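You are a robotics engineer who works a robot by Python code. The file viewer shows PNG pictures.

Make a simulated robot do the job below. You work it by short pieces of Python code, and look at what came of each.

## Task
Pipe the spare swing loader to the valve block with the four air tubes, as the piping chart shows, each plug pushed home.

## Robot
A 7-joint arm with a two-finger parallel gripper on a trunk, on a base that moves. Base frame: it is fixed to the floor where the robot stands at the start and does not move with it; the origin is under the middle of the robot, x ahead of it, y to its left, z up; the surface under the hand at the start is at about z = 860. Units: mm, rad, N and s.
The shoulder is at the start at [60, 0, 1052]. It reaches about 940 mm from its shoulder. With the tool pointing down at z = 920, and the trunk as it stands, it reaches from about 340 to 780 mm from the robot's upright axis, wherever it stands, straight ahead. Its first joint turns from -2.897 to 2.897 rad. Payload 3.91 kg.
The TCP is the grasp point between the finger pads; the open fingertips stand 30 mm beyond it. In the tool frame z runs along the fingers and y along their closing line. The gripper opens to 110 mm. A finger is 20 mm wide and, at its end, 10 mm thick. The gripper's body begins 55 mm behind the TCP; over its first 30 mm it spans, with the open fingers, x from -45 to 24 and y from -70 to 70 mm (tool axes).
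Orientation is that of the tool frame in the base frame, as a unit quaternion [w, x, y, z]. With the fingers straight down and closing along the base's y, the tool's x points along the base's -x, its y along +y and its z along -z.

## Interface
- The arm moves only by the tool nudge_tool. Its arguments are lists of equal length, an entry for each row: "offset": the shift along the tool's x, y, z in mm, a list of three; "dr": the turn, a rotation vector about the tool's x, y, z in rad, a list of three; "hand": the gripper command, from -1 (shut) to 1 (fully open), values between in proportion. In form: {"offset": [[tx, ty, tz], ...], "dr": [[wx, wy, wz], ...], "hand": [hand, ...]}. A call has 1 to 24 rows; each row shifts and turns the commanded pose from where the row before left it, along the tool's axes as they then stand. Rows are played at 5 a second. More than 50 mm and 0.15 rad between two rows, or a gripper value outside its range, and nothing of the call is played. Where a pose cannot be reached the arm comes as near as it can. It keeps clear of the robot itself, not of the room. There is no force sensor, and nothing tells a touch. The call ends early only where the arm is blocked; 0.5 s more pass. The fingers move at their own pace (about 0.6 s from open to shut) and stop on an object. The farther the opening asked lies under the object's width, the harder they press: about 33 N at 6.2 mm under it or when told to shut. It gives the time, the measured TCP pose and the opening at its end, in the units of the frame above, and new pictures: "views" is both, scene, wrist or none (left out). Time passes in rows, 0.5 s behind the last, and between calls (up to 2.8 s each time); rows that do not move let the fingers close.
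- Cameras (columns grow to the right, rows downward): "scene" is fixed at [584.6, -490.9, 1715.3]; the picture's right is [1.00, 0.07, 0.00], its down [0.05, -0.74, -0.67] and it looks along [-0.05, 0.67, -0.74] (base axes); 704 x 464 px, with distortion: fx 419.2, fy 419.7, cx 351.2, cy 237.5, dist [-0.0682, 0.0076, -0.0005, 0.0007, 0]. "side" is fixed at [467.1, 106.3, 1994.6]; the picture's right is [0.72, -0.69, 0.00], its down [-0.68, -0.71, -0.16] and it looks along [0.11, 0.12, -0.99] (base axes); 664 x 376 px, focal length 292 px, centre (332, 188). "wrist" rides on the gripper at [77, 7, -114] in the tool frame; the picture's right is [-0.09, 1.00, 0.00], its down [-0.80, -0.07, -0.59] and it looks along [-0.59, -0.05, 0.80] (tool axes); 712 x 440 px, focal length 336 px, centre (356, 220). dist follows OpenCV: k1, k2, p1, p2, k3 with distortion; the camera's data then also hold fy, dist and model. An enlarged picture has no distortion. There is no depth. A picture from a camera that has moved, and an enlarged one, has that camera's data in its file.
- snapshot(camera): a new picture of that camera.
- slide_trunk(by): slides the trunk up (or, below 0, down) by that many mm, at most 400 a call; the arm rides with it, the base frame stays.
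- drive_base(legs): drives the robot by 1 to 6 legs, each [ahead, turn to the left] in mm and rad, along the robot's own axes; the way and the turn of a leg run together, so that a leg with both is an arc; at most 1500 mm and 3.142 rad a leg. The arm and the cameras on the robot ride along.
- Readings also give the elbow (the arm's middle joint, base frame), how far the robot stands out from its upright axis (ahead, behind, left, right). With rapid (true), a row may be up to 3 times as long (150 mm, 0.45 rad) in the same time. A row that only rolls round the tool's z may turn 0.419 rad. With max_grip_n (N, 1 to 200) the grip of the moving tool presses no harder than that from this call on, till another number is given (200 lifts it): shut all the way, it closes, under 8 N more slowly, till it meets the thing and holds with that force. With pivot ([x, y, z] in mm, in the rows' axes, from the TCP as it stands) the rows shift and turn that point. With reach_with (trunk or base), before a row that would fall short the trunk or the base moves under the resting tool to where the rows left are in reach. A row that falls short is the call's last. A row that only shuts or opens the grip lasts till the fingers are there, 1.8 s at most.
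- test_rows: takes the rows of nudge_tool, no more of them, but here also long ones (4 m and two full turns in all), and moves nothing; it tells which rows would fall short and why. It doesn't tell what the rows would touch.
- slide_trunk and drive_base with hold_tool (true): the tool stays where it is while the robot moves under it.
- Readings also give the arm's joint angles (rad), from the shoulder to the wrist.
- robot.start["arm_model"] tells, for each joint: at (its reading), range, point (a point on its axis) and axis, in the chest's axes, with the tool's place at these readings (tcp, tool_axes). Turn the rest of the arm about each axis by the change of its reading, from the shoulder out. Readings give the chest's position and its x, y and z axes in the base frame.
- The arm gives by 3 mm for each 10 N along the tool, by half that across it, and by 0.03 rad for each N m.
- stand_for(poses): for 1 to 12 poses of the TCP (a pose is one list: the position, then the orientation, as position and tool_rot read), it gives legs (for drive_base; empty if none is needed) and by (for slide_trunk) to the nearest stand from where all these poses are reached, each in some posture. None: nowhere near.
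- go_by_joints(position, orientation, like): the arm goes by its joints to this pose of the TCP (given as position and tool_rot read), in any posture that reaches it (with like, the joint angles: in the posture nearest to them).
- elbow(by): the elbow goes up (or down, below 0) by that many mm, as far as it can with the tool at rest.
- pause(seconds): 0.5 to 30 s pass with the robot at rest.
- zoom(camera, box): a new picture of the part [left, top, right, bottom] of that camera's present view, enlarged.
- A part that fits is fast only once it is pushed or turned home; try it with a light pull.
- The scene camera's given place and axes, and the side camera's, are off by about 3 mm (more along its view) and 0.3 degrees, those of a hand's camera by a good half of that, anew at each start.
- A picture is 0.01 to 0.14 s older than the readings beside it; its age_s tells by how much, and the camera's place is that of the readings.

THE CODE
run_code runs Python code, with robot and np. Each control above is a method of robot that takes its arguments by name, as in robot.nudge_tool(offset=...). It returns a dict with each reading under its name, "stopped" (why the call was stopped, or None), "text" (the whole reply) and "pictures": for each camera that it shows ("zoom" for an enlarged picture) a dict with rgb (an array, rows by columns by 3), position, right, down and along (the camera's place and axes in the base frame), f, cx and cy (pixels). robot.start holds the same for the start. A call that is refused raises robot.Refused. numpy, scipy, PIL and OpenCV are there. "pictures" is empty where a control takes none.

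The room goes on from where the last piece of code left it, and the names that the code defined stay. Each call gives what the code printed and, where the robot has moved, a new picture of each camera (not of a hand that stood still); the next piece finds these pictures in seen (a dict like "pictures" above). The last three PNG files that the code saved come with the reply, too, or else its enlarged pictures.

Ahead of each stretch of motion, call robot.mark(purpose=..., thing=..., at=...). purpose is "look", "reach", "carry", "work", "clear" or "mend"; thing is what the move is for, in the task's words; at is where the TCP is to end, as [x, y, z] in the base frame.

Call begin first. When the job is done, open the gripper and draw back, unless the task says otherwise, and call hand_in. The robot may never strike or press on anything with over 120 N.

Request:
begin()

```text
The code runs in /workdir/runs/start0.
time_s: 0.0
position: [453.9, -149.9, 1169.0]
tool_rot: [0.0, 0.0, 1.0, 0.0]
grip_width: 109.8
joint angles: [0.148, 0.096, -0.232, 1.735, 0.023, 1.312, -0.386]
elbow: [131.2, -21.4, 1429.7]
trunk travel left (down, up): [-497.0, 113.0]
robot x, y, heading: [2.1, -0.7, 0.0]
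stands out: [504.0, 250.0, 258.0, 258.0]
chest position: [-0.8, -0.5, 1050.9]
chest axes: [[1.0, 0.0, 0.0], [0.0, 1.0, 0.0], [0.0, 0.0, 1.0]]
at 0 s; pictures: scene, wrist, side
```

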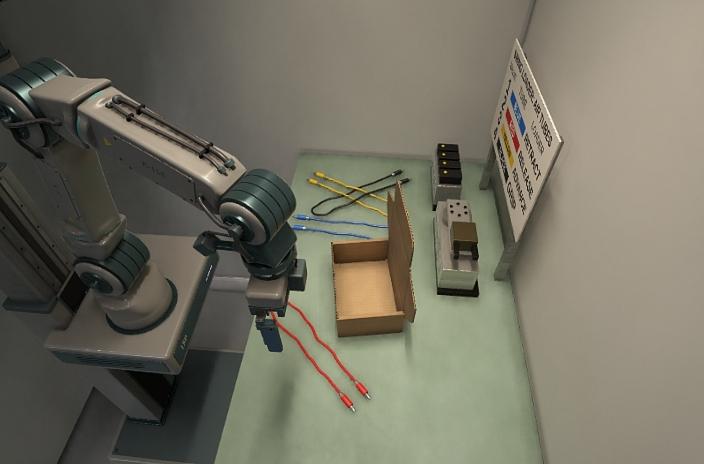

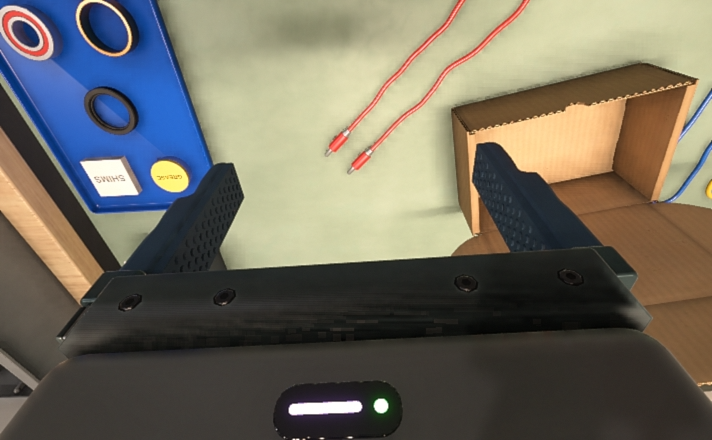

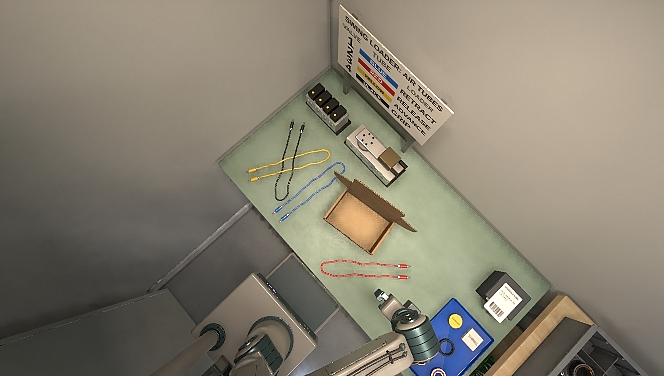

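```python
from PIL import Image
import cv2, json
print({k:(v if k!='pictures' else None) for k,v in robot.start.items()})
for k,p in robot.start['pictures'].items():
    print(k,{a:b for a,b in p.items() if a!='rgb'})
def save(p,name):
    Image.fromarray(np.asarray(p['rgb']).astype(np.uint8)).save(name)
z1=robot.zoom(camera='side',box=[330,0,470,150]); save(z1['pictures']['zoom'],'z1.png')
z2=robot.zoom(camera='scene',box=[400,130,520,310]); save(z2['pictures']['zoom'],'z2.png')
z3=robot.zoom(camera='side',box=[295,75,415,195]); save(z3['pictures']['zoom'],'z3.png')
print({a:b for a,b in z3['pictures']['zoom'].items() if a!='rgb'}, z3['pictures']['zoom']['rgb'].shape)
```

```text
{'stopped': None, 'text': 'time_s: 0.0\nposition: [453.9, -149.9, 1169.0]\ntool_rot: [0.0, 0.0, 1.0, 0.0]\ngrip_width: 109.8\njoint angles: [0.148, 0.096, -0.232, 1.735, 0.023, 1.312, -0.386]\nelbow: [131.2, -21.4, 1429.7]\ntrunk travel left (down, up): [-497.0, 113.0]\nrobot x, y, heading: [2.1, -0.7, 0.0]\nstands out: [504.0, 250.0, 258.0, 258.0]\nchest position: [-0.8, -0.5, 1050.9]\nchest axes: [[1.0, 0.0, 0.0], [0.0, 1.0, 0.0], [0.0, 0.0, 1.0]]', 'time_s': 0.0, 'position': [453.9, -149.9, 1169.0], 'tool_rot': [0.0, 0.0, 1.0, 0.0], 'grip_width': 109.8, 'joint angles': [0.148, 0.096, -0.232, 1.735, 0.023, 1.312, -0.386], 'elbow': [131.2, -21.4, 1429.7], 'trunk travel left (down, up)': [-497.0, 113.0], 'robot x, y, heading': [2.1, -0.7, 0.0], 'stands out': [504.0, 250.0, 258.0, 258.0], 'chest position': [-0.8, -0.5, 1050.9], 'chest axes': [[1.0, 0.0, 0.0], [0.0, 1.0, 0.0], [0.0, 0.0, 1.0]], 'pictures': None, 'arm_model': {'at': [0.14835, 0.09547, -0.23195, 1.73556, 0.02269, 1.31319, -0.38519], 'range': [[-2.86234, 2.86234], [-1.46608, 2.05949], [-2.56563, 2.56563], [0.03491, 2.56563], [-2.86234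, 2.86234], [-2.00713, 2.00713], [-3.00197, 3.00197]], 'point': [[60.0, 0.0, -159.9], [60.0, 0.0, 0.1], [70.7, -1.6, 113.5], [130.7, -19.4, 374.8], [240.4, -62.9, 382.8], [453.7, -149.4, 322.2], [453.7, -149.4, 252.2]], 'axis': [[0.0, 0.0, -1.0], [0.1478, 0.989, 0.0], [0.0943, -0.0141, 0.9954], [0.3702, 0.9287, -0.0219], [0.8962, -0.3632, -0.2548], [0.3757, 0.9268, 0.0001], [0.0001, 0.0, -1.0]], 'slides': [False, False, False, False, False, False, False], 'tcp': [453.7, -149.4, 117.2], 'tool_axes': [[-1.0, -0.0001, -0.0001], [-0.0001, 1.0, 0.0], [0.0001, 0.0, -1.0]]}}
scene {'position': array([ 584.6, -490.9, 1715.3]), 'right': array([0.9977, 0.0681, 0.    ]), 'down': array([ 0.0506, -0.7421, -0.6684]), 'along': array([-0.0455,  0.6669, -0.7438]), 'f': 419.2, 'cx': 351.2, 'cy': 237.5, 'fy': 419.7, 'dist': array([-0.0682,  0.0076, -0.0005,  0.0007,  0.    ]), 'model': 'radial', 'age_s': 0.051}
wrist {'position': array([ 377.7, -141.7, 1284.2]), 'right': array([ 0.0874,  0.9961, -0.0016]), 'down': array([ 0.8013, -0.0694,  0.5942]), 'along': array([ 0.5918, -0.0533, -0.8043]), 'f': 336.3, 'cx': 356.0, 'cy': 220.0, 'age_s': 0.025}
side {'position': array([ 467.1,  106.3, 1994.6]), 'right': array([ 0.7203, -0.6936,  0.    ]), 'down': array([-0.6842, -0.7105, -0.1646]), 'along': array([ 0.1142,  0.1186, -0.9864]), 'f': 292.5, 'cx': 332.0, 'cy': 188.0, 'age_s': 0.047}
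{'position': array([ 467.1,  106.3, 1994.6]), 'right': array([ 0.7203, -0.6936,  0.    ]), 'down': array([-0.6842, -0.7105, -0.1646]), 'along': array([ 0.1142,  0.1186, -0.9864]), 'f': 916.6, 'cx': 259.9, 'cy': 354.1, 'age_s': 0.047} (376, 664, 3)
at 0 s; pictures: z1.png, z2.png, z3.png
```

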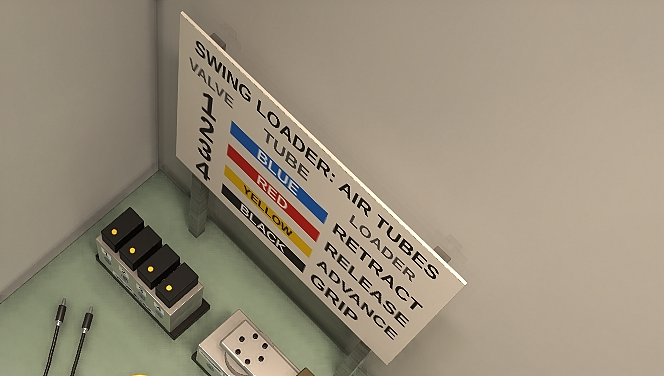

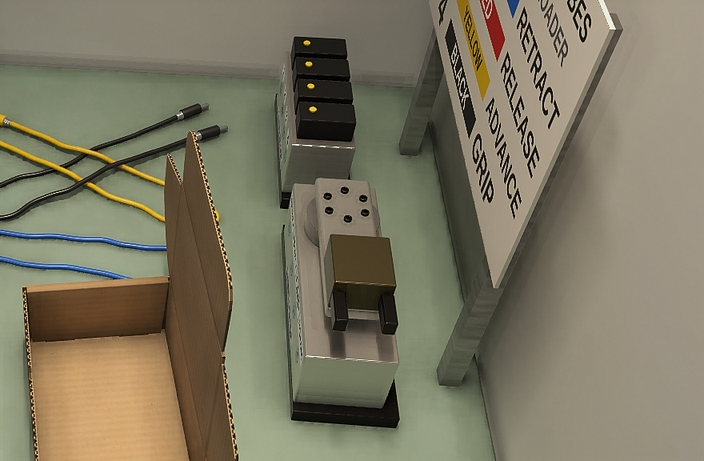

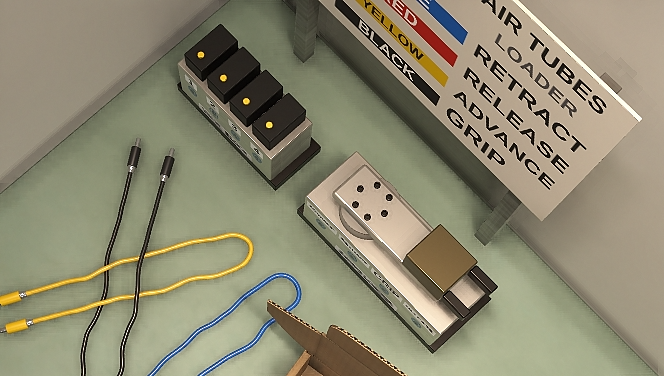

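```python
def zoom(cam,box,name=None):
    z=robot.zoom(camera=cam,box=list(map(float,box)))['pictures']['zoom']
    if name: save(z,name)
    return z
za=zoom('side',[300,85,360,145],'z1.png')
zb=zoom('side',[338,130,402,194],'z2.png')
zc=zoom('side',[230,100,430,300],'z3.png')
print(za['f'],zb['f'],zc['f'])
```

```text
1833.2 1718.6 550.0
at 0 s; pictures: z1.png, z2.png, z3.png
```

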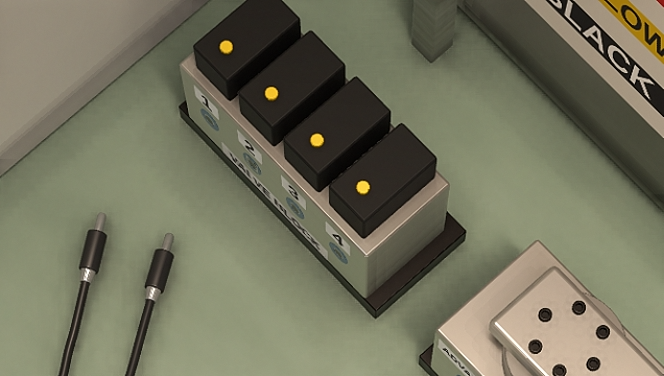

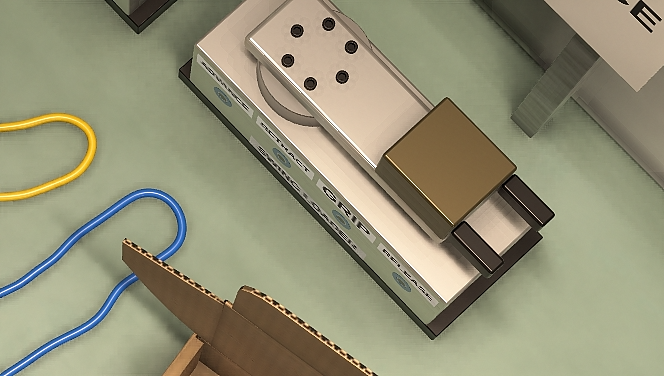

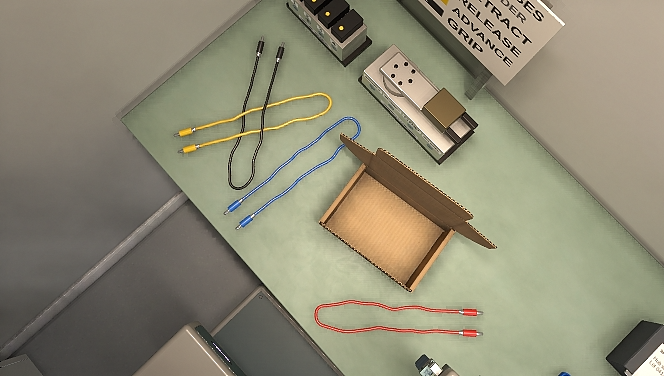

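```python
def ray(p,u,v):
    f=p['f']; fy=p.get('fy',f)
    x=(u-p['cx'])/f; y=(v-p['cy'])/fy
    if 'dist' in p and p['dist'] is not None and np.any(p['dist']):
        K=np.array([[f,0,p['cx']],[0,fy,p['cy']],[0,0,1.]])
        x,y=cv2.undistortPoints(np.array([[[u,v]]],float),K,np.array(p['dist'],float))[0,0]
    d=x*np.array(p['right'])+y*np.array(p['down'])+np.array(p['along'])
    return np.array(p['position'],float),d/np.linalg.norm(d)
def proj(p,P):
    P=np.atleast_2d(np.array(P,float))-p['position']
    z=P@p['along']; x=P@p['right']/z; y=P@p['down']/z
    if 'dist' in p and p['dist'] is not None and np.any(p['dist']):
        k1,k2,p1,p2,k3=p['dist']; r2=x*x+y*y; s=1+k1*r2+k2*r2**2+k3*r2**3
        x,y=x*s+2*p1*x*y+p2*(r2+2*x*x), y*s+p1*(r2+2*y*y)+2*p2*x*y
    return np.stack([p['cx']+p['f']*x,p['cy']+p.get('fy',p['f'])*y],1)
def onz(p,u,v,z):
    o,d=ray(p,u,v); return o+d*(z-o[2])/d[2]
def onplane(p,u,v,P0,n):
    o,d=ray(p,u,v); return o+d*((np.array(P0)-o)@n)/(d@n)
def tri(*obs):
    A=np.zeros((3,3));b=np.zeros(3);R=[]
    for p,u,v in obs:
        o,d=ray(p,u,v); M=np.eye(3)-np.outer(d,d); A+=M;b+=M@o;R.append((o,M))
    X=np.linalg.solve(A,b)
    return X,[round(float(np.linalg.norm(M@(X-o))),2) for o,M in R]
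np.set_printoptions(precision=2,suppress=True,linewidth=160)
sa=zoom('scene',[405,135,505,215],'z1.png')
sb=zoom('scene',[405,190,515,305],'z2.png')
sc=zoom('scene',[285,160,420,250],'z3.png')
```

```text
at 0 s; pictures: z1.png, z2.png, z3.png
```

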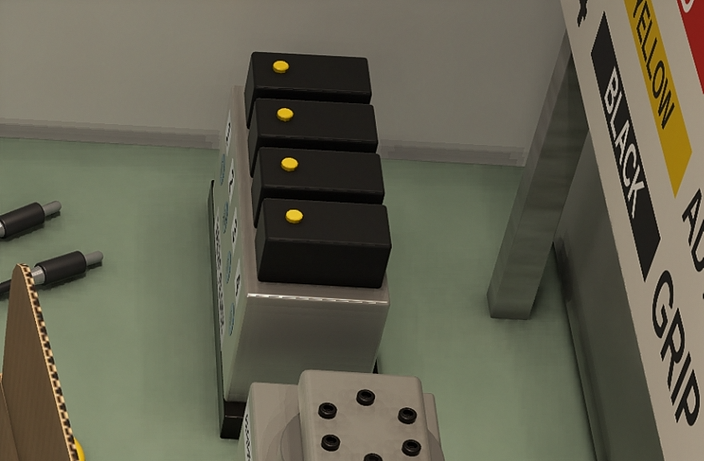

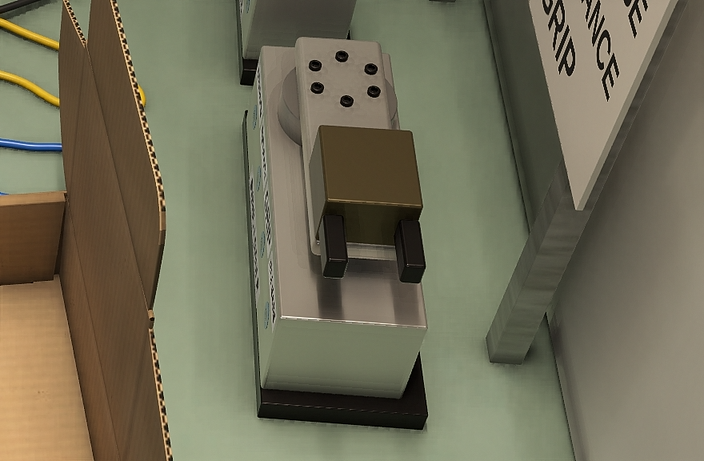

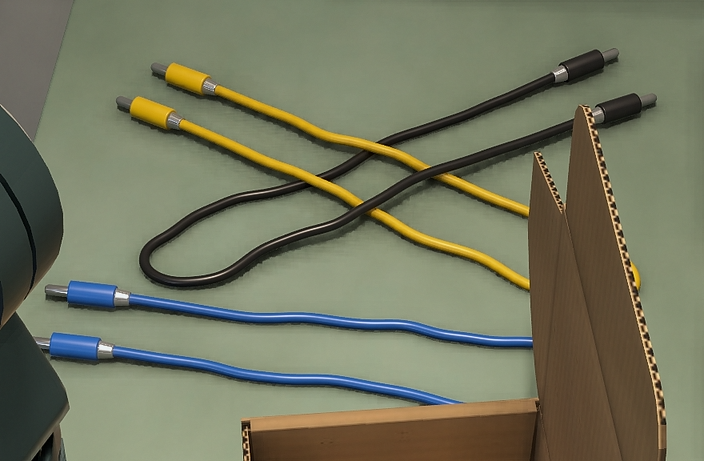

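```python
for a,b in [((226,47),(281,66)),((271,93),(285,114)),((317,140),(289,163)),((363,187),(294,216))]:
    print('led',tri((za,*a),(sa,*b)))
print('valve top front corner',tri((za,367,257),(sa,247,294)))
print('valve top back corner',tri((za,449,183),(sa,388,302)))
print('valve base front corner top',tri((za,376,311),(sa,221,418)))
print('black tip1',tri((za,102,214),(sa,61,206)),'tip2',tri((za,169,234),(sa,102,256)))
print('loader top front corner (-y)',tri((zb,444,305),(sb,281,318)))
print('loader top front corner (+y)',tri((zb,195,46),(sb,260,46)))
print('loader base front corner (-y)',tri((zb,433,339),(sb,257,417)))
for a,b in [((297,31),(316,65)),((329,23),(342,56)),((351,46),(371,69)),((342,77),(374,91)),((310,83),(347,101)),((287,61),(317,88))]:
    print('bolt',tri((zb,*a),(sb,*b)))
ya=zoom('side',[240,140,300,200],'z1.png')
yb=zoom('side',[260,180,320,240],'z2.png')
yc=zoom('side',[310,160,430,270],'z3.png')
```

```text
led (array([780.88, 531.37, 992.36]), [1.0, 1.0])
led (array([780.14, 492.5 , 991.47]), [0.83, 0.83])
led (array([778.96, 452.57, 992.05]), [0.67, 0.67])
led (array([778.45, 413.6 , 990.85]), [0.62, 0.62])
valve top front corner (array([758.81, 389.3 , 961.9 ]), [0.77, 0.77])
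valve top back corner (array([826.07, 388.82, 961.36]), [0.41, 0.41])
valve base front corner top (array([757.34, 379.36, 889.4 ]), [0.3, 0.3])
black tip1 (array([679.87, 550.11, 881.33]), [1.34, 1.34]) tip2 (array([701.63, 510.91, 879.93]), [1.09, 1.09])
loader top front corner (-y) (array([752.22, 104.39, 957.03]), [1.2, 1.2])
loader top front corner (+y) (array([756.07, 328.16, 961.21]), [0.25, 0.25])
loader base front corner (-y) (array([751.86,  93.21, 873.73]), [0.27, 0.27])
bolt (array([791.38, 284.64, 990.22]), [7.51, 7.51])
bolt (array([ 801.99,  271.23, 1011.32]), [7.22, 7.22])
bolt (array([ 808.21,  252.09, 1016.39]), [1.01, 1.01])
bolt (array([ 803.74,  244.59, 1002.77]), [9.08, 9.08])
bolt (array([793.94, 258.81, 979.54]), [8.57, 8.57])
bolt (array([787.06, 279.24, 972.5 ]), [0.11, 0.11])
at 0 s; pictures: z1.png, z2.png, z3.png
```

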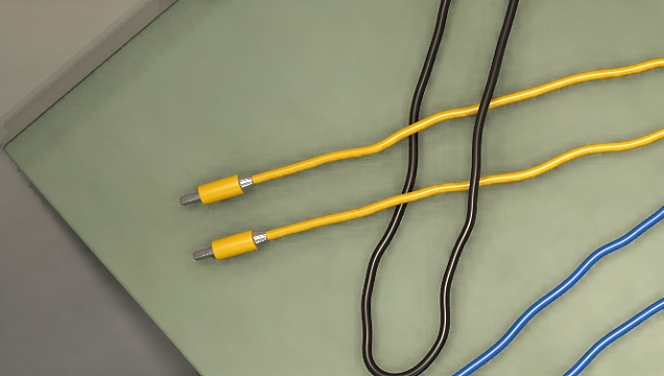

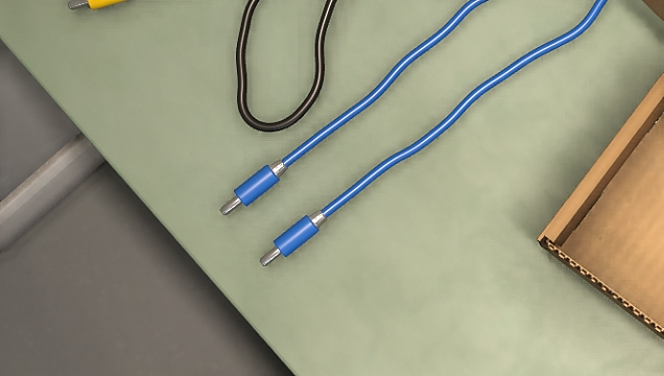

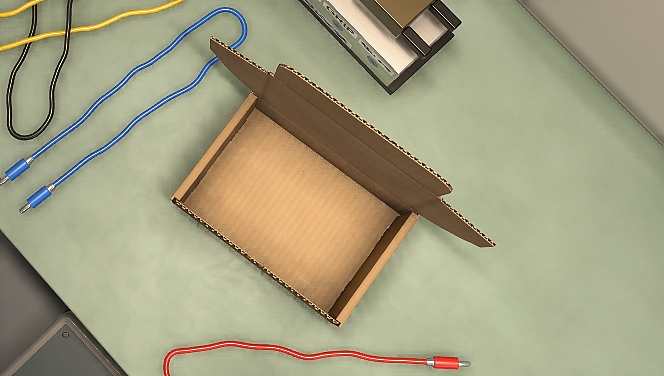

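```python
sd=zoom('scene',[310,170,450,345],'z1.png')
se=zoom('scene',[260,290,400,425],'z2.png')
yd=zoom('side',[315,245,420,295],'z3.png')
```

```text
at 0 s; pictures: z1.png, z2.png, z3.png
```

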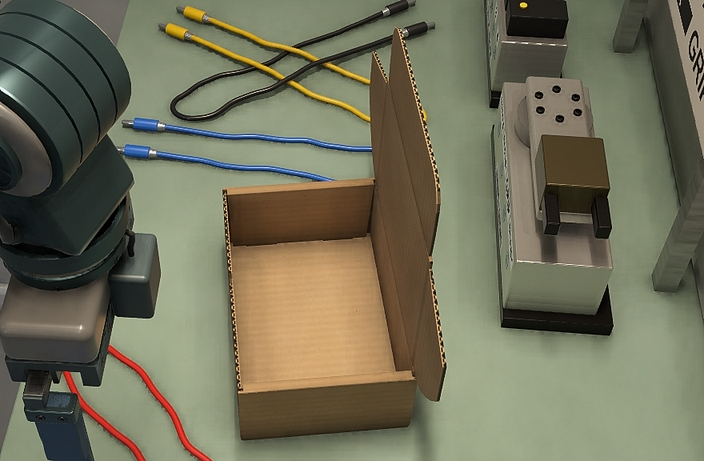

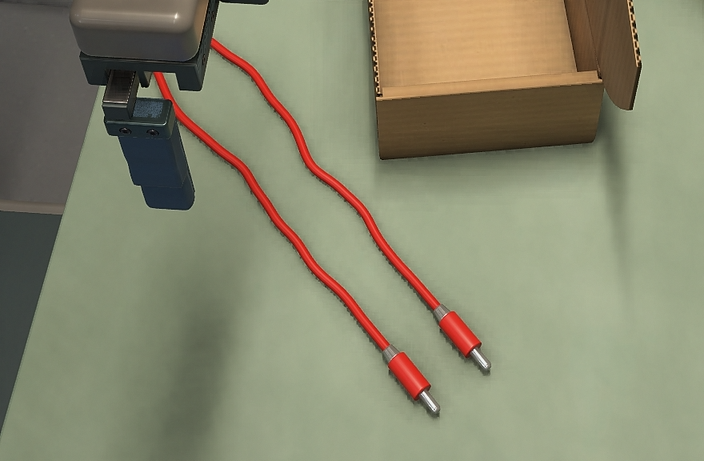

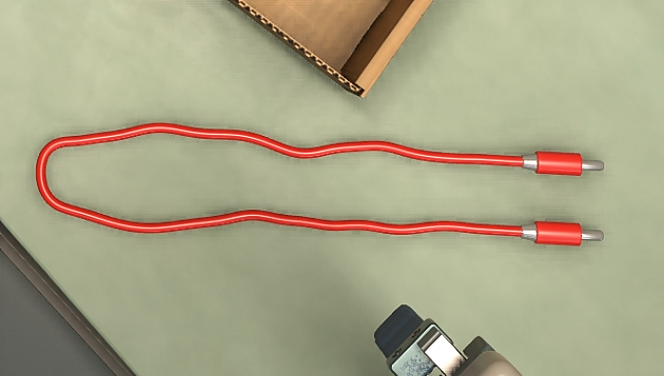

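```python
print('box near(-x,-y) top',tri((yc,338,326),(sd,237,391)))
print('box (-x,+y) top',tri((yc,171,200),(sd,223,190)))
print('box (+x,-y) top',tri((yc,418,215),(sd,414,378)))
print('box (+x,+y) top',tri((yc,256,96),(sd,375,180)))
print('lid flap +y top',tri((yc,210,38),(sd,376,52)))
print('lid top +y',tri((yc,281,64),(sd,397,29)))
print('lid top -y',tri((yc,452,190),(sd,438,215)))
print('lid flap -y top',tri((yc,495,245),(sd,446,370)))
print('box bottom',onz(sd,241,440,862),onz(sd,409,426,862))
print('red1 tip',tri((yd,603,165),(se,488,370)),'body front',tri((yd,581,164),(se,472,349)),'body back',tri((yd,537,163),(se,448,318)),'collar',tri((yd,523,162),(se,438,308)))
print('red2 tip',tri((yd,603,235),(se,437,414)),'body front',tri((yd,581,234),(se,421,391)),'body back',tri((yd,537,233),(se,395,359)),'collar',tri((yd,523,232),(se,387,348)))
print('yel1 tip',tri((ya,180,202),(sc,152,68)),'body front',tri((ya,200,195),(sc,168,73)),'body back',tri((ya,240,185),(sc,205,85)))
print('yel2 tip',tri((ya,193,256),(sc,117,102)),'body front',tri((ya,214,250),(sc,134,107)),'body back',tri((ya,253,240),(sc,170,119)))
print('blue1 tip',tri((yb,221,211),(sc,46,291)),'body front',tri((yb,239,198),(sc,69,293)),'body back',tri((yb,273,174),(sc,115,297)))
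print('blue2 body front',tri((yb,280,249),(sc,51,345)),'body back',tri((yb,313,224),(sc,98,349)))
print('blk1 front',tri((za,97,232),(sa,42,212)), 'blk2 front',tri((za,164,252),(sa,82,262)),'back',tri((za,154,287),(sa,43,274)))
S0=robot.start['pictures']['side']
for uv in [(217,163),(331,68),(552,287),(410,370),(335,300)]:
    print(uv,onz(S0,*uv,862))
```

```text
box near(-x,-y) top (array([522.64, -35.74, 950.28]), [0.03, 0.03])
box (-x,+y) top (array([489.27, 175.18, 950.75]), [0.94, 0.94])
box (+x,-y) top (array([663.04, -14.03, 949.91]), [0.61, 0.61])
box (+x,+y) top (array([629.08, 191.67, 956.79]), [1.19, 1.19])
lid flap +y top (array([ 621.87,  254.28, 1058.27]), [2.0, 2.0])
lid top +y (array([ 634.1 ,  180.91, 1148.26]), [0.75, 0.75])
lid top -y (array([ 663.56,    1.86, 1135.41]), [0.5, 0.5])
lid flap -y top (array([ 674.93,  -71.02, 1054.27]), [0.37, 0.37])
box bottom [523.31 -31.02 862.  ] [667.63  -7.69 862.  ]
red1 tip (array([ 601.27, -173.16,  876.48]), [0.2, 0.2]) body front (array([ 591.51, -162.82,  880.81]), [0.59, 0.59]) body back (array([ 574.77, -144.64,  879.77]), [0.7, 0.7]) collar (array([ 568.79, -138.67,  879.66]), [0.19, 0.19])
red2 tip (array([ 572.51, -200.63,  875.96]), [0.27, 0.27]) body front (array([ 562.79, -189.94,  881.5 ]), [0.68, 0.68]) body back (array([ 545.41, -171.97,  880.6 ]), [0.13, 0.13]) collar (array([ 540.01, -165.85,  880.93]), [0.05, 0.05])
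yel1 tip (array([397.53, 518.48, 879.87]), [0.34, 0.34]) body front (array([408.86, 512.42, 881.66]), [0.34, 0.34]) body back (array([432.04, 499.13, 884.54]), [0.64, 0.64])
yel2 tip (array([380.46, 487.7 , 878.04]), [0.13, 0.13]) body front (array([392.23, 480.47, 880.98]), [0.18, 0.18]) body back (array([414.74, 467.71, 883.79]), [0.65, 0.65])
blue1 tip (array([363.57, 327.1 , 877.62]), [0.14, 0.14]) body front (array([376.83, 325.1 , 879.  ]), [0.08, 0.08]) body back (array([402.37, 321.23, 881.47]), [0.72, 0.72])
blue2 body front (array([373.78, 284.7 , 879.95]), [0.22, 0.22]) body back (array([399.09, 281.85, 881.6 ]), [0.41, 0.41])
blk1 front (array([669.22, 543.03, 882.26]), [1.4, 1.4]) blk2 front (array([690.71, 503.82, 881.11]), [0.98, 0.98]) back (array([669.65, 490.45, 882.93]), [0.82, 0.82])
(217, 163) [338.37 632.83 862.  ]
(331, 68) [950.81 614.7  862.  ]
(552, 287) [ 928.34 -593.14  862.  ]
(410, 370) [ 342.85 -422.59  862.  ]
(335, 300) [315.58 -66.99 862.  ]
at 0 s; pictures: none, as the robot has not moved
```

```python
sh=zoom('scene',[170,160,340,360],'z1.png')
si=zoom('scene',[0,200,330,464],'z2.png')
yi=zoom('side',[100,180,440,376],'z3.png')
for n,uv in zip('1234',[(210,120),(252,164),(295,208),(341,254)]):
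    print('V',n,onplane(za,*uv,[759.5,390,0],[1,-0.02,0]))
for n,uv in zip(['ADV','RET','GRIP','REL'],[(222,97),(282,158),(342,220),(402,282)]):
    print(n,onplane(zb,*uv,[752.5,104,0],[1,-0.02,0]))
print('brass',tri((zb,452,227),(sb,328,201)),tri((zb,517,171),(sb,421,206)),tri((zb,383,157),(sb,318,126)),tri((zb,446,97),(sb,412,131)))
print('arm',tri((zb,246,38),(sb,296,38)))
print('chart',tri((z1['pictures']['zoom'],181,12),(robot.start['pictures']['scene'],516,39)),tri((z1['pictures']['zoom'],466,283),(robot.start['pictures']['scene'],561,141)),tri((z1['pictures']['zoom'],387,365),(robot.start['pictures']['scene'],516,243)))
```

```text
V 1 [762.38 534.24 917.5 ]
V 2 [761.61 495.31 916.15]
V 3 [760.81 455.62 916.54]
V 4 [759.97 413.55 918.72]
ADV [756.43 300.57 917.54]
RET [755.31 244.28 918.81]
GRIP [754.19 188.47 918.33]
REL [753.09 133.28 917.86]
brass (array([ 769.11,  133.28, 1026.89]), [1.04, 1.04]) (array([ 818.95,  130.25, 1030.01]), [0.93, 0.93]) (array([ 769.17,  190.05, 1028.17]), [0.49, 0.49]) (array([ 822.2 ,  189.99, 1027.68]), [1.03, 1.03])
arm (array([772.82, 303.51, 992.38]), [0.21, 0.21])
chart (array([ 905.13,  530.27, 1308.12]), [1.13, 1.13]) (array([ 896.66,  115.69, 1308.06]), [1.07, 1.07]) (array([ 894.94,  114.45, 1048.98]), [0.55, 0.55])
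at 0 s; pictures: z1.png, z2.png, z3.png
```

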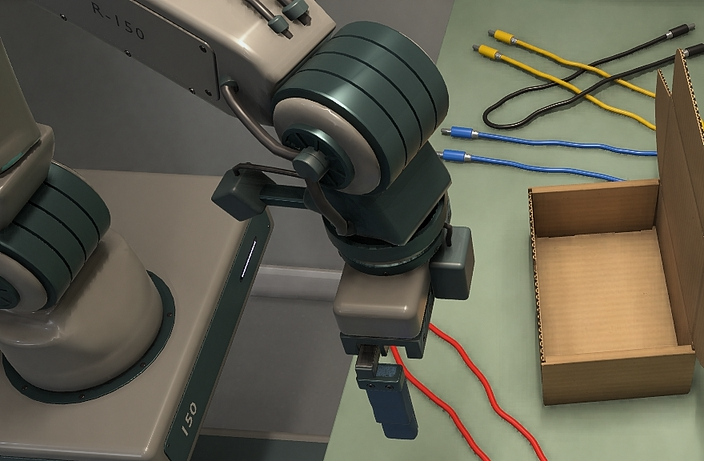

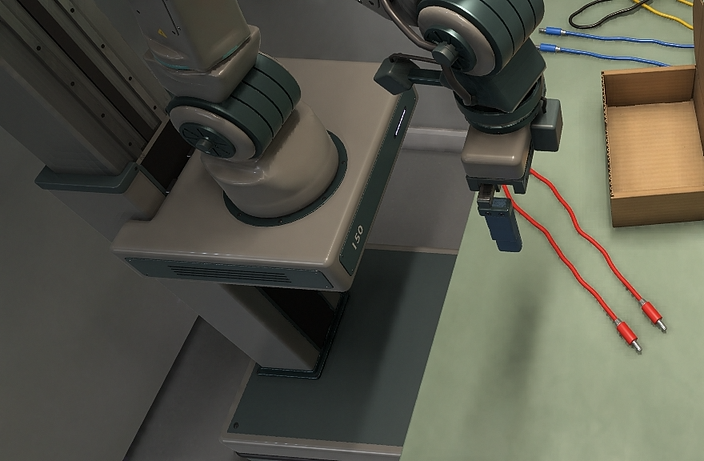

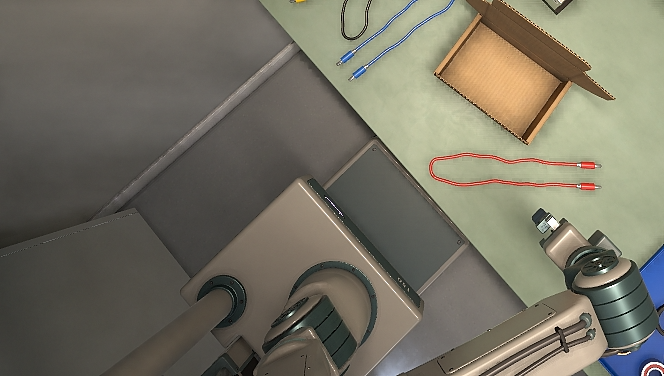

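```python
for z in (0,150,300): print('base corners',z,onz(yi,376,140,z),onz(yi,470,245,z))
print('base corner tri',tri((yi,470,245),(si,446,258)))
print('chest',[onz(yi,*uv,890) for uv in [(305,178),(424,305),(180,290)]])
print('skirting',onz(yi,297,50,0),onz(yi,105,215,0))
for z in (0,400,800,900): print('cab',z,onz(yi,137,208,z),onz(yi,192,278,z),onz(yi,0,250,z))
print('table edge',onz(yi,262,0,870),onz(yi,526,300,870),onz(si,402,460,870),onz(si,478,170,870))
from scipy.spatial.transform import Rotation as Rot
def q2R(q): return Rot.from_quat([q[1],q[2],q[3],q[0]]).as_matrix()
def R2q(R):
    q=Rot.from_matrix(R).as_quat(); return [float(q[3]),float(q[0]),float(q[1]),float(q[2])]
Rdown=np.diag([-1.,1,-1])
def Rz(a): return Rot.from_euler('z',a,degrees=True).as_matrix()
def Ry(a): return Rot.from_euler('y',a,degrees=True).as_matrix()
def Rx(a): return Rot.from_euler('x',a,degrees=True).as_matrix()
def ori(yaw,lean): return Rz(yaw)@Ry(-lean)@Rdown
print(ori(0,30)[:,2])
for lean in (0,20,30,40):
    ps=[[735,534,940]+R2q(ori(0,lean)),[735,133,940]+R2q(ori(0,lean)),[390,323,900]+R2q(ori(175,lean)),[410,490,900]+R2q(ori(150,lean)),[580,-160,900]+R2q(ori(-47,lean))]
    print(lean,robot.stand_for(poses=ps))
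yj=zoom('side',[0,150,330,376],'z1.png')
yk=zoom('side',[370,200,664,376],'z2.png')
```

```text
base corners 0 [205.89 210.22   0.  ] [ 199.59 -264.34    0.  ]
base corners 150 [225.54 202.4  150.  ] [ 219.71 -236.47  150.  ]
base corners 300 [245.18 194.59 300.  ] [ 239.82 -208.6   300.  ]
base corner tri (array([ 315.12, -101.06,  883.97]), [3.13, 3.13])
chest [array([177.18, 205.57, 890.  ]), array([ 185.1 , -115.29,  890.  ]), array([-121.35,  215.66,  890.  ])]
skirting [215.65 636.44   0.  ] [-627.06  666.1     0.  ]
cab 0 [-534.34  608.51    0.  ] [-542.67  305.1     0.  ] [-951.81  822.19    0.  ]
cab 400 [-333.51  507.8   400.  ] [-340.17  265.23  400.  ] [-667.26  678.62  400.  ]
cab 800 [-132.68  407.08  800.  ] [-137.67  225.36  800.  ] [-382.71  535.06  800.  ]
cab 900 [-82.47 381.9  900.  ] [-87.04 215.4  900.  ] [-311.57  499.17  900.  ]
table edge [341.57 531.71 870.  ] [ 323.61 -245.47  870.  ] [ 318.99 -331.55  870.  ] [319.35  43.63 870.  ]
[ 0.5   0.   -0.87]
0 {'stopped': None, 'text': 'legs: [[0.0, 0.464], [335.4, 0.0], [0.0, -0.464]]\nby: -200.0', 'legs': [[0.0, 0.464], [335.4, 0.0], [0.0, -0.464]], 'by': -200.0, 'pictures': {}}
20 {'stopped': None, 'text': 'legs: [[0.0, 0.785], [212.1, 0.0], [0.0, -0.785]]\nby: 100.0', 'legs': [[0.0, 0.785], [212.1, 0.0], [0.0, -0.785]], 'by': 100.0, 'pictures': {}}
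30 {'stopped': None, 'text': 'legs: [[0.0, 1.25], [237.2, 0.0], [0.0, -1.25]]\nby: 0.0', 'legs': [[0.0, 1.25], [237.2, 0.0], [0.0, -1.25]], 'by': 0.0, 'pictures': {}}
40 {'stopped': None, 'text': 'legs: [[0.0, 1.25], [237.2, 0.0], [0.0, -1.25]]\nby: 0.0', 'legs': [[0.0, 1.25], [237.2, 0.0], [0.0, -1.25]], 'by': 0.0, 'pictures': {}}
at 0 s; pictures: scene, wrist, side, z1.png, z2.png
```

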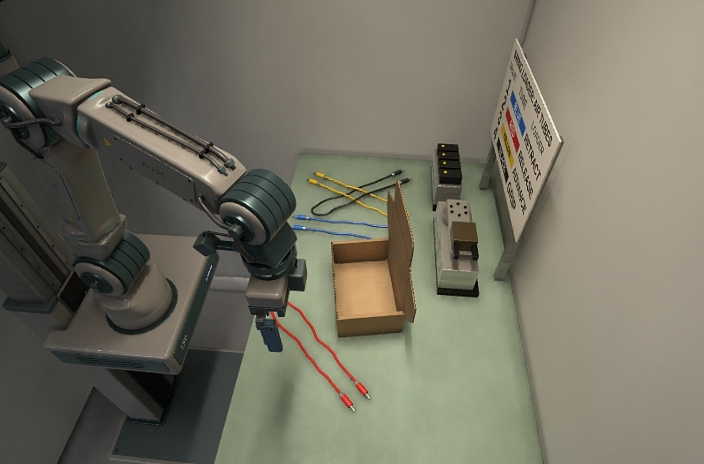

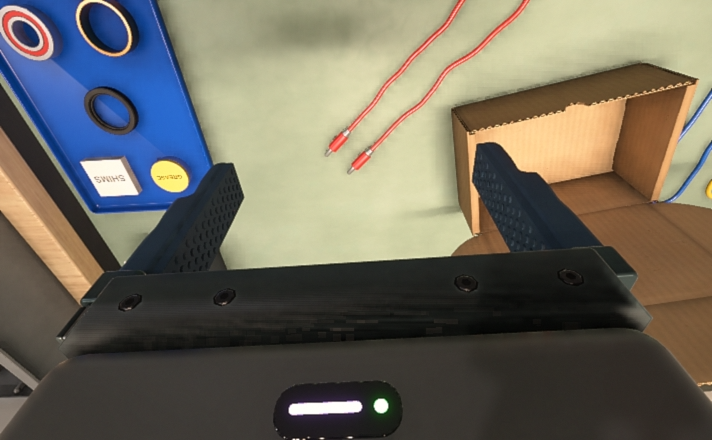

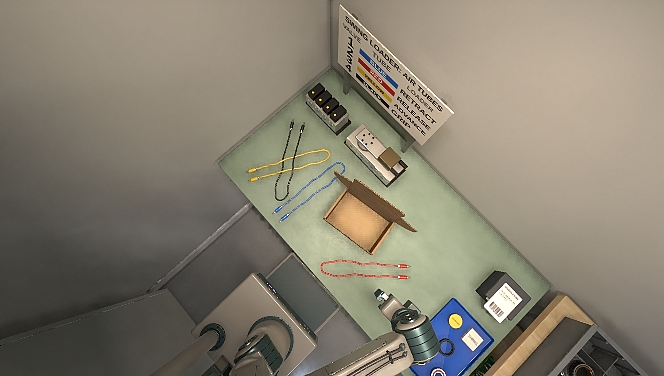

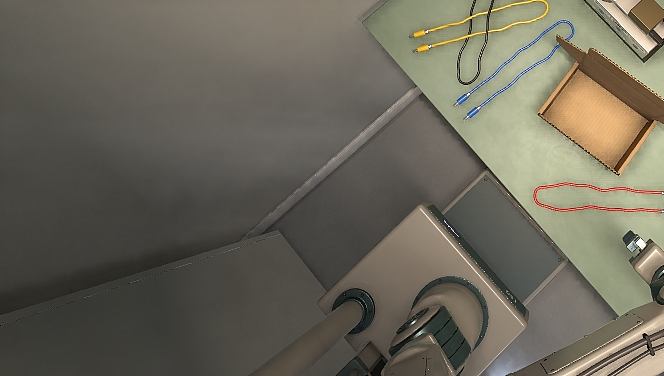

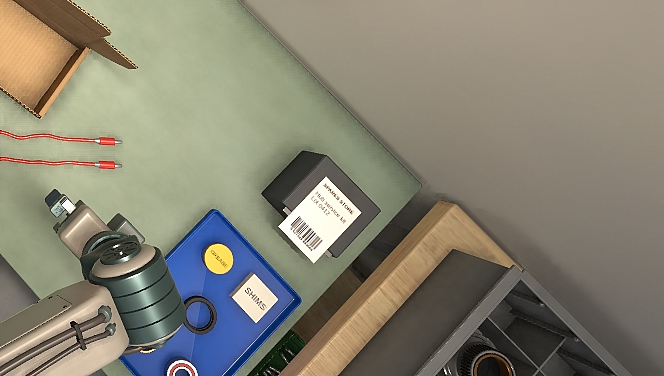

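```python
wa=zoom('wrist',[440,125,620,275],'z1.png')
wb=zoom('wrist',[300,100,420,190],'z2.png')
sf=zoom('scene',[240,280,310,360],'z3.png')
AM=robot.start['arm_model']
Q0=np.array(AM['at']);PT=np.array(AM['point']);AX=np.array(AM['axis']);AX/=np.linalg.norm(AX,axis=1)[:,None];RG=np.array(AM['range'])
def fk(q,base=(0,0,0),cz=1051):
    R=np.eye(3);t=np.zeros(3);pts=[]
    for i in range(7):
        pts.append(R@PT[i]+t)
        Ri=Rot.from_rotvec(AX[i]*(q[i]-Q0[i])).as_matrix()
        t=t+R@(PT[i]-Ri@PT[i]);R=R@Ri
    B=Rz(np.degrees(base[2]));o=np.array([base[0],base[1],cz])
    return B@(R@np.array(AM['tcp'])+t)+o, B@R@np.array(AM['tool_axes']).T, [B@p+o for p in pts]
from scipy.optimize import least_squares
def ik(P,R,base,q0,cz=1051,w=1.0):
    def f(q):
        p,r,_=fk(q,base,cz)
        return np.r_[p-P,300*Rot.from_matrix(r@R.T).as_rotvec(),w*q[2]*3,0.1*(q-q0)]
    s=least_squares(f,np.clip(q0,RG[:,0]+1e-3,RG[:,1]-1e-3),bounds=(RG[:,0],RG[:,1]))
    return s.x,np.linalg.norm(s.fun[:6])
for hd,d in [(80,215),(75,230),(70,230)]:
    b=(d*np.cos(np.radians(hd)),d*np.sin(np.radians(hd)),np.radians(hd));print('base',np.array(b))
    for n,P,yaw,lean in [('V1',[730,534,939],0,25),('REL',[730,133,939],0,25),('blueL',[399,322,900],171,25),('blueR',[396,283,900],173,25),('yel',[428,501,900],150,25),('red',[577,-147,900],-47,25),('blk',[672,492,900],32,25),('box',[550,183,940],9,20),('park',[700,-67,940],9,20)]:
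        az=np.arctan2(P[1]-b[1],P[0]-b[0])
        q,e=ik(np.array(P,float),ori(yaw,lean),b,np.array([b[2]-az,0.6,0,1.2,0,1.0,-(np.radians(yaw)-az)]))
        print(n,q,round(e,1))
print(onz(yk,308,152,960),onz(yk,262,192,870),onz(yk,380,208,960),onz(yk,213,209,885),onz(yk,301,300,885))
```

```text
base [ 37.33 211.73   1.4 ]
V1 [ 0.98  0.91 -0.    1.14 -0.27  0.7   0.59] 0.0
REL [ 1.62  0.8   0.    1.36  0.18  0.56 -0.36] 0.0
blueL [ 1.31  0.52  0.    2.07  0.12  0.99 -2.99] 0.0
blueR [ 1.49  0.51  0.12  2.08  0.    0.98 -3.  ] 0.0
yel [ 1.01  0.61  0.    1.88  0.42  0.97 -2.52] 0.0
red [ 2.04  0.8  -0.    1.48 -0.18  0.43  0.32] 0.0
blk [ 1.09  0.78  0.    1.53  0.26  0.42 -0.47] 0.0
box [ 1.62  0.43  0.    2.02  0.35  0.38 -0.69] 0.0
park [ 1.94  1.    0.    0.95  0.27  0.94 -0.83] 0.0
base [ 59.53 222.16   1.31]
V1 [ 0.89  0.83 -0.    1.3  -0.3   0.63  0.63] 0.0
REL [ 1.56  0.74  0.    1.47  0.22  0.51 -0.42] 0.0
blueL [ 1.25  0.47  0.01  2.16  0.11  0.94 -3.  ] 0.0
blueR [ 1.46  0.47  0.15  2.17 -0.02  0.94 -3.  ] 0.0
yel [ 0.92  0.56  0.    1.98  0.43  0.93 -2.54] 0.0
red [ 2.    0.77 -0.    1.55 -0.15  0.39  0.26] 0.0
blk [ 1.    0.72  0.    1.65  0.3   0.36 -0.51] 0.0
box [ 1.57  0.39  0.    2.11  0.41  0.35 -0.78] 0.0
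park [ 1.88  0.93  0.    1.07  0.3   0.89 -0.89] 0.0
base [ 78.66 216.13   1.22]
V1 [ 0.77  0.78 -0.    1.4  -0.33  0.59  0.69] 0.0
REL [ 1.47  0.69  0.    1.59  0.24  0.46 -0.44] 0.0
blueL [ 1.13  0.43  0.    2.24  0.13  0.9  -3.  ] 0.0
blueR [ 1.34  0.43  0.14  2.25  0.    0.9  -3.  ] 0.0
yel [ 0.79  0.53  0.    2.05  0.46  0.89 -2.54] 0.0
red [ 1.93  0.72 -0.    1.65 -0.15  0.34  0.24] 0.0
blk [ 0.89  0.68  0.    1.74  0.31  0.31 -0.5 ] 0.0
box [ 1.48  0.34  0.    2.19  0.45  0.32 -0.82] 0.0
park [ 1.8   0.86  0.    1.22  0.32  0.82 -0.93] 0.0
[ 794.5  -369.73  960.  ] [ 715.08 -399.91  870.  ] [ 811.29 -504.77  960.  ] [ 631.25 -353.92  885.  ] [ 629.44 -551.76  885.  ]
at 0 s; pictures: z1.png, z2.png, z3.png
```

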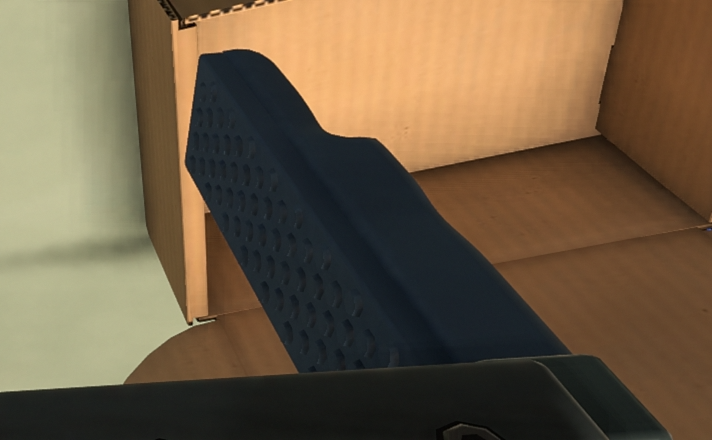

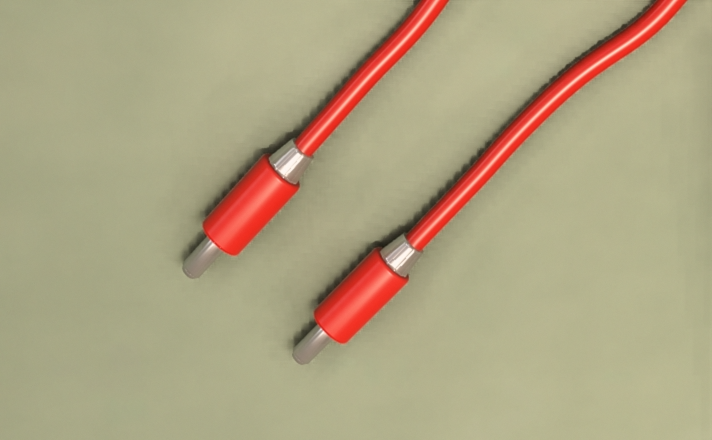

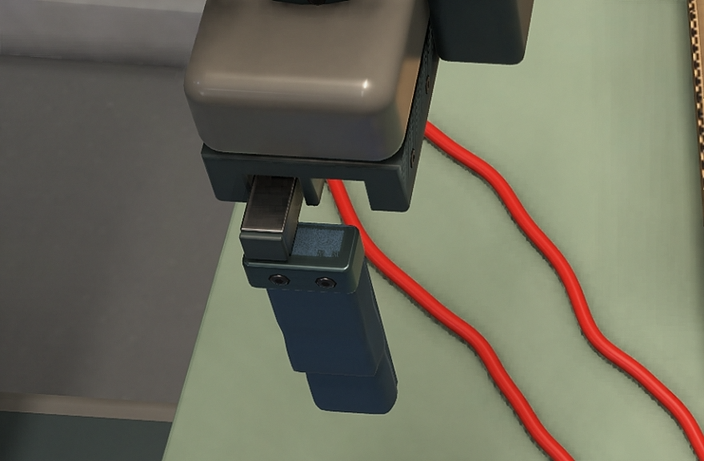

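```python
W0=robot.start['pictures']['wrist']
P0=np.array(robot.start['position']);R0=q2R(robot.start['tool_rot'])
CAMP=R0.T@(W0['position']-P0); CAMR=R0.T@np.stack([W0['right'],W0['down'],W0['along']],1)
print(CAMP,CAMR.T)
print(proj(wa,[P0+R0@np.array([sx*10,55,30]) for sx in (1,-1)]))
robot.mark(purpose='reach',thing='carton in front of the swing loader',at=[550,183,940])
r=robot.drive_base(legs=[[0,1.31],[180,0]],hold_tool=True)
print(r['text'])
```

```text
[  76.2    8.2 -115.2] [[-0.09  1.    0.  ]
 [-0.8  -0.07 -0.59]
 [-0.59 -0.05  0.8 ]]
[[183.98  44.18]
 [170.19 156.62]]
time_s: 15.0
position: [454.7, -148.2, 1169.4]
tool_rot: [-0.002, 0.0, 1.0, 0.002]
grip_width: 109.8
joint angles: [1.604, 0.565, -0.838, 1.234, 0.41, 1.517, -1.045]
elbow: [266.0, 149.2, 1359.5]
trunk travel left (down, up): [-498.0, 112.0]
robot x, y, heading: [42.0, 173.3, 1.341]
stands out: [250.0, 290.0, 258.0, 532.0]
chest position: [41.7, 174.7, 1052.4]
chest axes: [[0.2314, 0.9729, 0.0003], [-0.9729, 0.2314, 0.0001], [0.0, -0.0003, 1.0]]
at 15 s; pictures: scene, wrist, side
```

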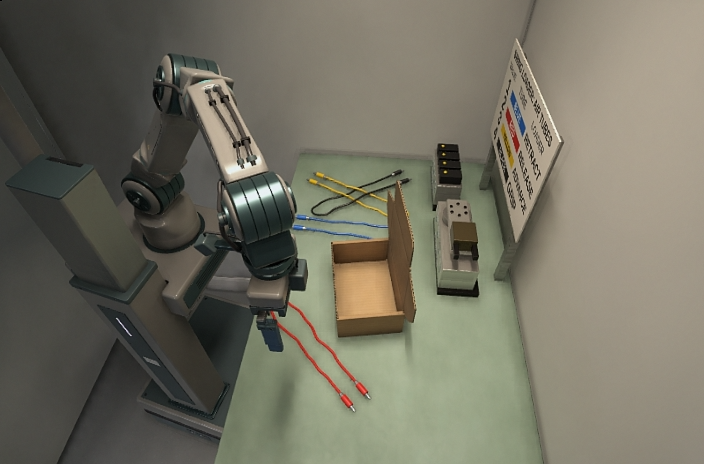

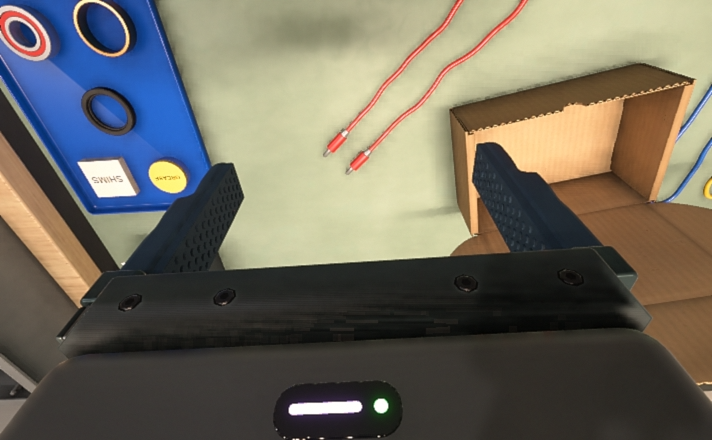

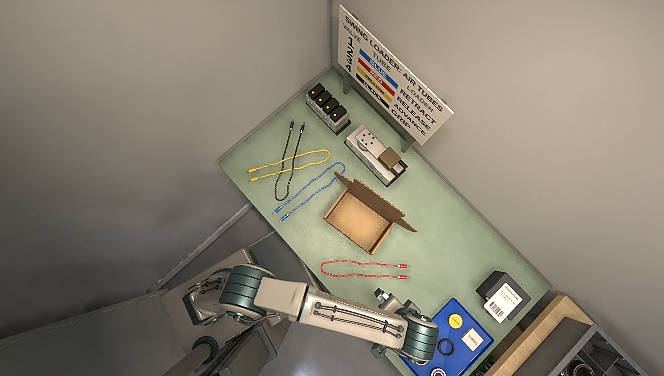

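```python
from scipy.interpolate import PchipInterpolator, CubicSpline
ST={'P':np.array(r['position']),'R':q2R(r['tool_rot']),'h':1.0,'r':r}
def hw(w): return float(np.clip(w/55.0-1,-1,1))
def rows_from(poses,P=None,R=None):
    P=ST['P'] if P is None else P; R=ST['R'] if R is None else R
    off=[];dr=[];hd=[]
    for p,Rr,h in poses:
        off.append([float(x) for x in R.T@(p-P)]); dr.append([float(x) for x in Rot.from_matrix(R.T@Rr).as_rotvec()]); hd.append(float(h)); P,R=p,Rr
    return dict(offset=off,dr=dr,hand=hd)
def yl(R):
    # yaw, lean, roll of R = Rz(yaw) Rx(roll) Ry(-lean) Rdown
    a=Rot.from_matrix(R@Rdown.T).as_euler('ZXY',degrees=True); return np.array([a[0],-a[2],a[1]])
def ori(yaw,lean,roll=0): return Rz(yaw)@Rx(roll)@Ry(-lean)@Rdown
def plan(wps,vmax=42,wmax=0.14,start=None,yaw0=None,ramp=0.2,nmin=2):
    # wps: list of (pos,(yaw,lean[,roll]),hand); a smooth path through them
    P,R,h=(ST['P'],ST['R'],ST['h']) if start is None else start
    a=yl(R)
    if yaw0 is not None: a[0]+=360*round((yaw0-a[0])/360)
    K=[np.r_[P,a,h]]+[np.r_[np.array(p,float),(list(o)+[0])[:3],hh] for p,o,hh in wps]
    K=np.array(K)
    d=np.maximum(np.linalg.norm(np.diff(K[:,:3],axis=0),axis=1)/vmax,np.radians(np.linalg.norm(np.diff(K[:,3:6],axis=0),axis=1))/wmax)+1e-3
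    s=np.r_[0,np.cumsum(d)]; f=PchipInterpolator(s,K)
    ss=np.linspace(0,s[-1],400);X=f(ss)
    c=np.r_[0,np.cumsum(np.maximum(np.linalg.norm(np.diff(X[:,:3],axis=0),axis=1)/vmax,np.radians(np.linalg.norm(np.diff(X[:,3:6],axis=0),axis=1))/wmax)+1e-6)]
    n=max(nmin,int(np.ceil(c[-1]+1.6)))
    v=np.ones(n); 
    if n>=4: v[0]=0.5;v[-1]=0.3;v[-2]=0.7
    u=np.cumsum(v)/v.sum()*c[-1]
    Y=f(np.interp(u,c,ss)); Y[-1]=K[-1]
    return [(y[:3],ori(*y[3:6]),float(np.clip(y[6],-1,1))) for y in Y]
LOG=[]
def play(poses,views='none',**kw):
    out=None
    for i in range(0,len(poses),24):
        ch=poses[i:i+24]
        out=robot.nudge_tool(**rows_from(ch),**({} if views=='none' else {'views':views}),**kw)
        Pm=np.array(out['position']);Rm=q2R(out['tool_rot'])
        ST.update(P=ch[-1][0],R=ch[-1][1],h=ch[-1][2],r=out,Pm=Pm,Rm=Rm)
        print('t',out['time_s'],'pos',Pm,'err',Pm-ST['P'],'ang',yl(Rm),'grip',out['grip_width'],'q',out['joint angles'],'stop',out['stopped'])
        if out['stopped']:
            print(out['text']); ST.update(P=Pm,R=Rm); break
    return out
def test(poses):
    k=max(1,int(np.ceil(len(poses)/24))); ps=poses[::-1][::k][::-1]
    print(robot.test_rows(**rows_from(ps))['text'])
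print(tri((yc,171,200),(sd,223,190),(W0,698,79)),tri((yc,338,326),(sd,237,391),(W0,452,108)))
Rb=ori(9,20); Gb=np.array([568,181,943.]); zb_=Rb[:,2]
pl=plan([(Gb-110*zb_+[-20,-90,50],(7,15),hw(70)),(Gb-75*zb_,(9,20),hw(50))])
print(len(pl)); test(pl)
robot.mark(purpose='reach',thing='carton in front of the swing loader',at=list(Gb))
o=play(pl)
```

```text
(array([488.81, 175.78, 947.48]), [0.68, 2.16, 1.59]) (array([516.55, -38.25, 927.98]), [7.31, 14.37, 18.03])
11
every row is in reach
t 18.1 pos [ 542.3  177.  1014.5] err [-0.36  0.01  1.02] ang [ 8.93 20.08 -0.18] grip 49.6 q [0.979, 0.309, -0.602, 2.033, 0.543, 0.579, -0.768] stop None
at 18 s; pictures: scene, wrist, side
```

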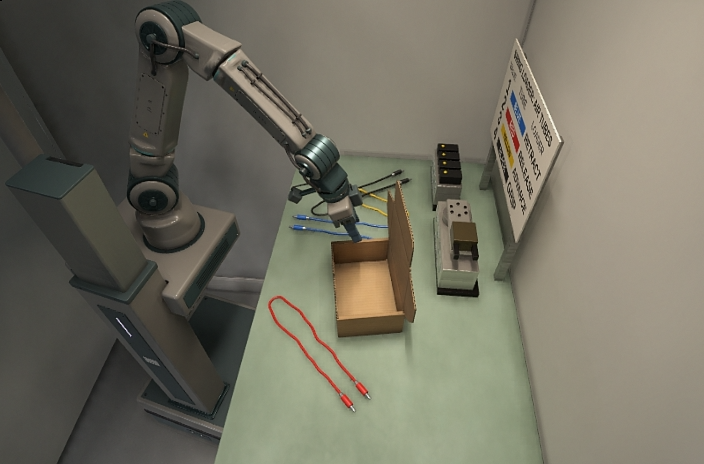

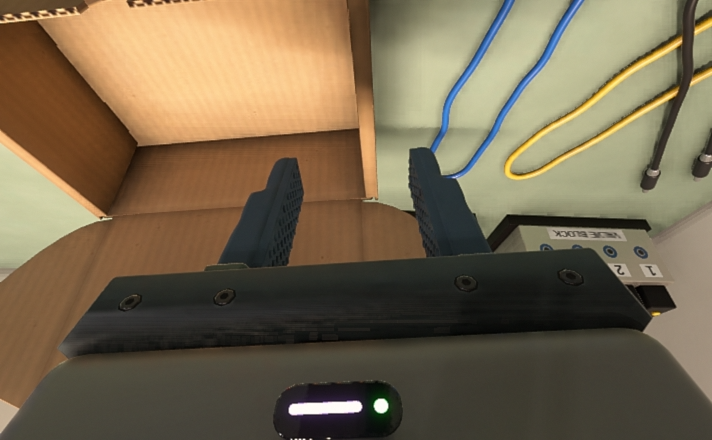

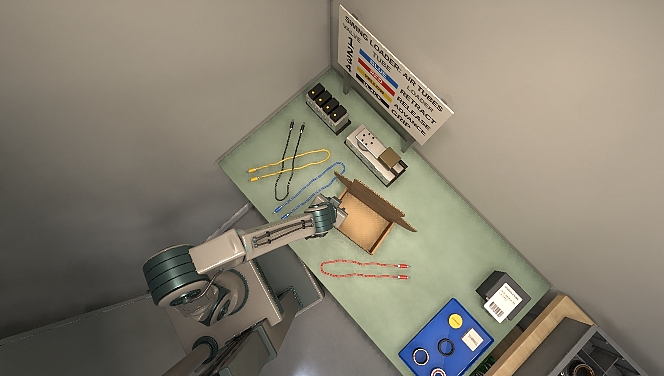

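```python
W1=seen['wrist']
def campose(p):
    Pm,Rm=ST['Pm'],ST['Rm']
    return Rm.T@(p['position']-Pm), Rm.T@np.stack([p['right'],p['down'],p['along']],1)
print(campose(W1))
print(onz(W1,360,20,948),onz(W1,370,197,948),onz(W1,350,20,948),onz(W1,370,20,948))
print(tri((yc,256,96),(sd,375,180),(W1,377,199)))
w1a=zoom('wrist',[500,200,700,320],'z1.png')
w1b=zoom('wrist',[600,120,712,200],'z2.png')
w1c=zoom('wrist',[260,130,460,250],'z3.png')
POSE1=(ST['Pm'].copy(),ST['Rm'].copy())
print(proj(w1c,[ST['Pm']+ST['Rm']@np.array([sx*10,sy*24.8,30]) for sy in (-1,1) for sx in (1,-1)]))
```

```text
(array([  76.29,    7.27, -112.77]), array([[-0.09, -0.8 , -0.59],
       [ 1.  , -0.07, -0.05],
       [ 0.  , -0.59,  0.8 ]]))
[502.21 177.65 948.  ] [622.31 194.73 948.  ] [502.46 173.51 948.  ] [501.96 181.8  948.  ]
(array([629.31, 197.42, 946.91]), [5.07, 2.94, 3.82])
[[143.85  99.08]
 [170.41 229.59]
 [526.83  68.22]
 [526.32 203.08]]
at 18 s; pictures: z1.png, z2.png, z3.png
```

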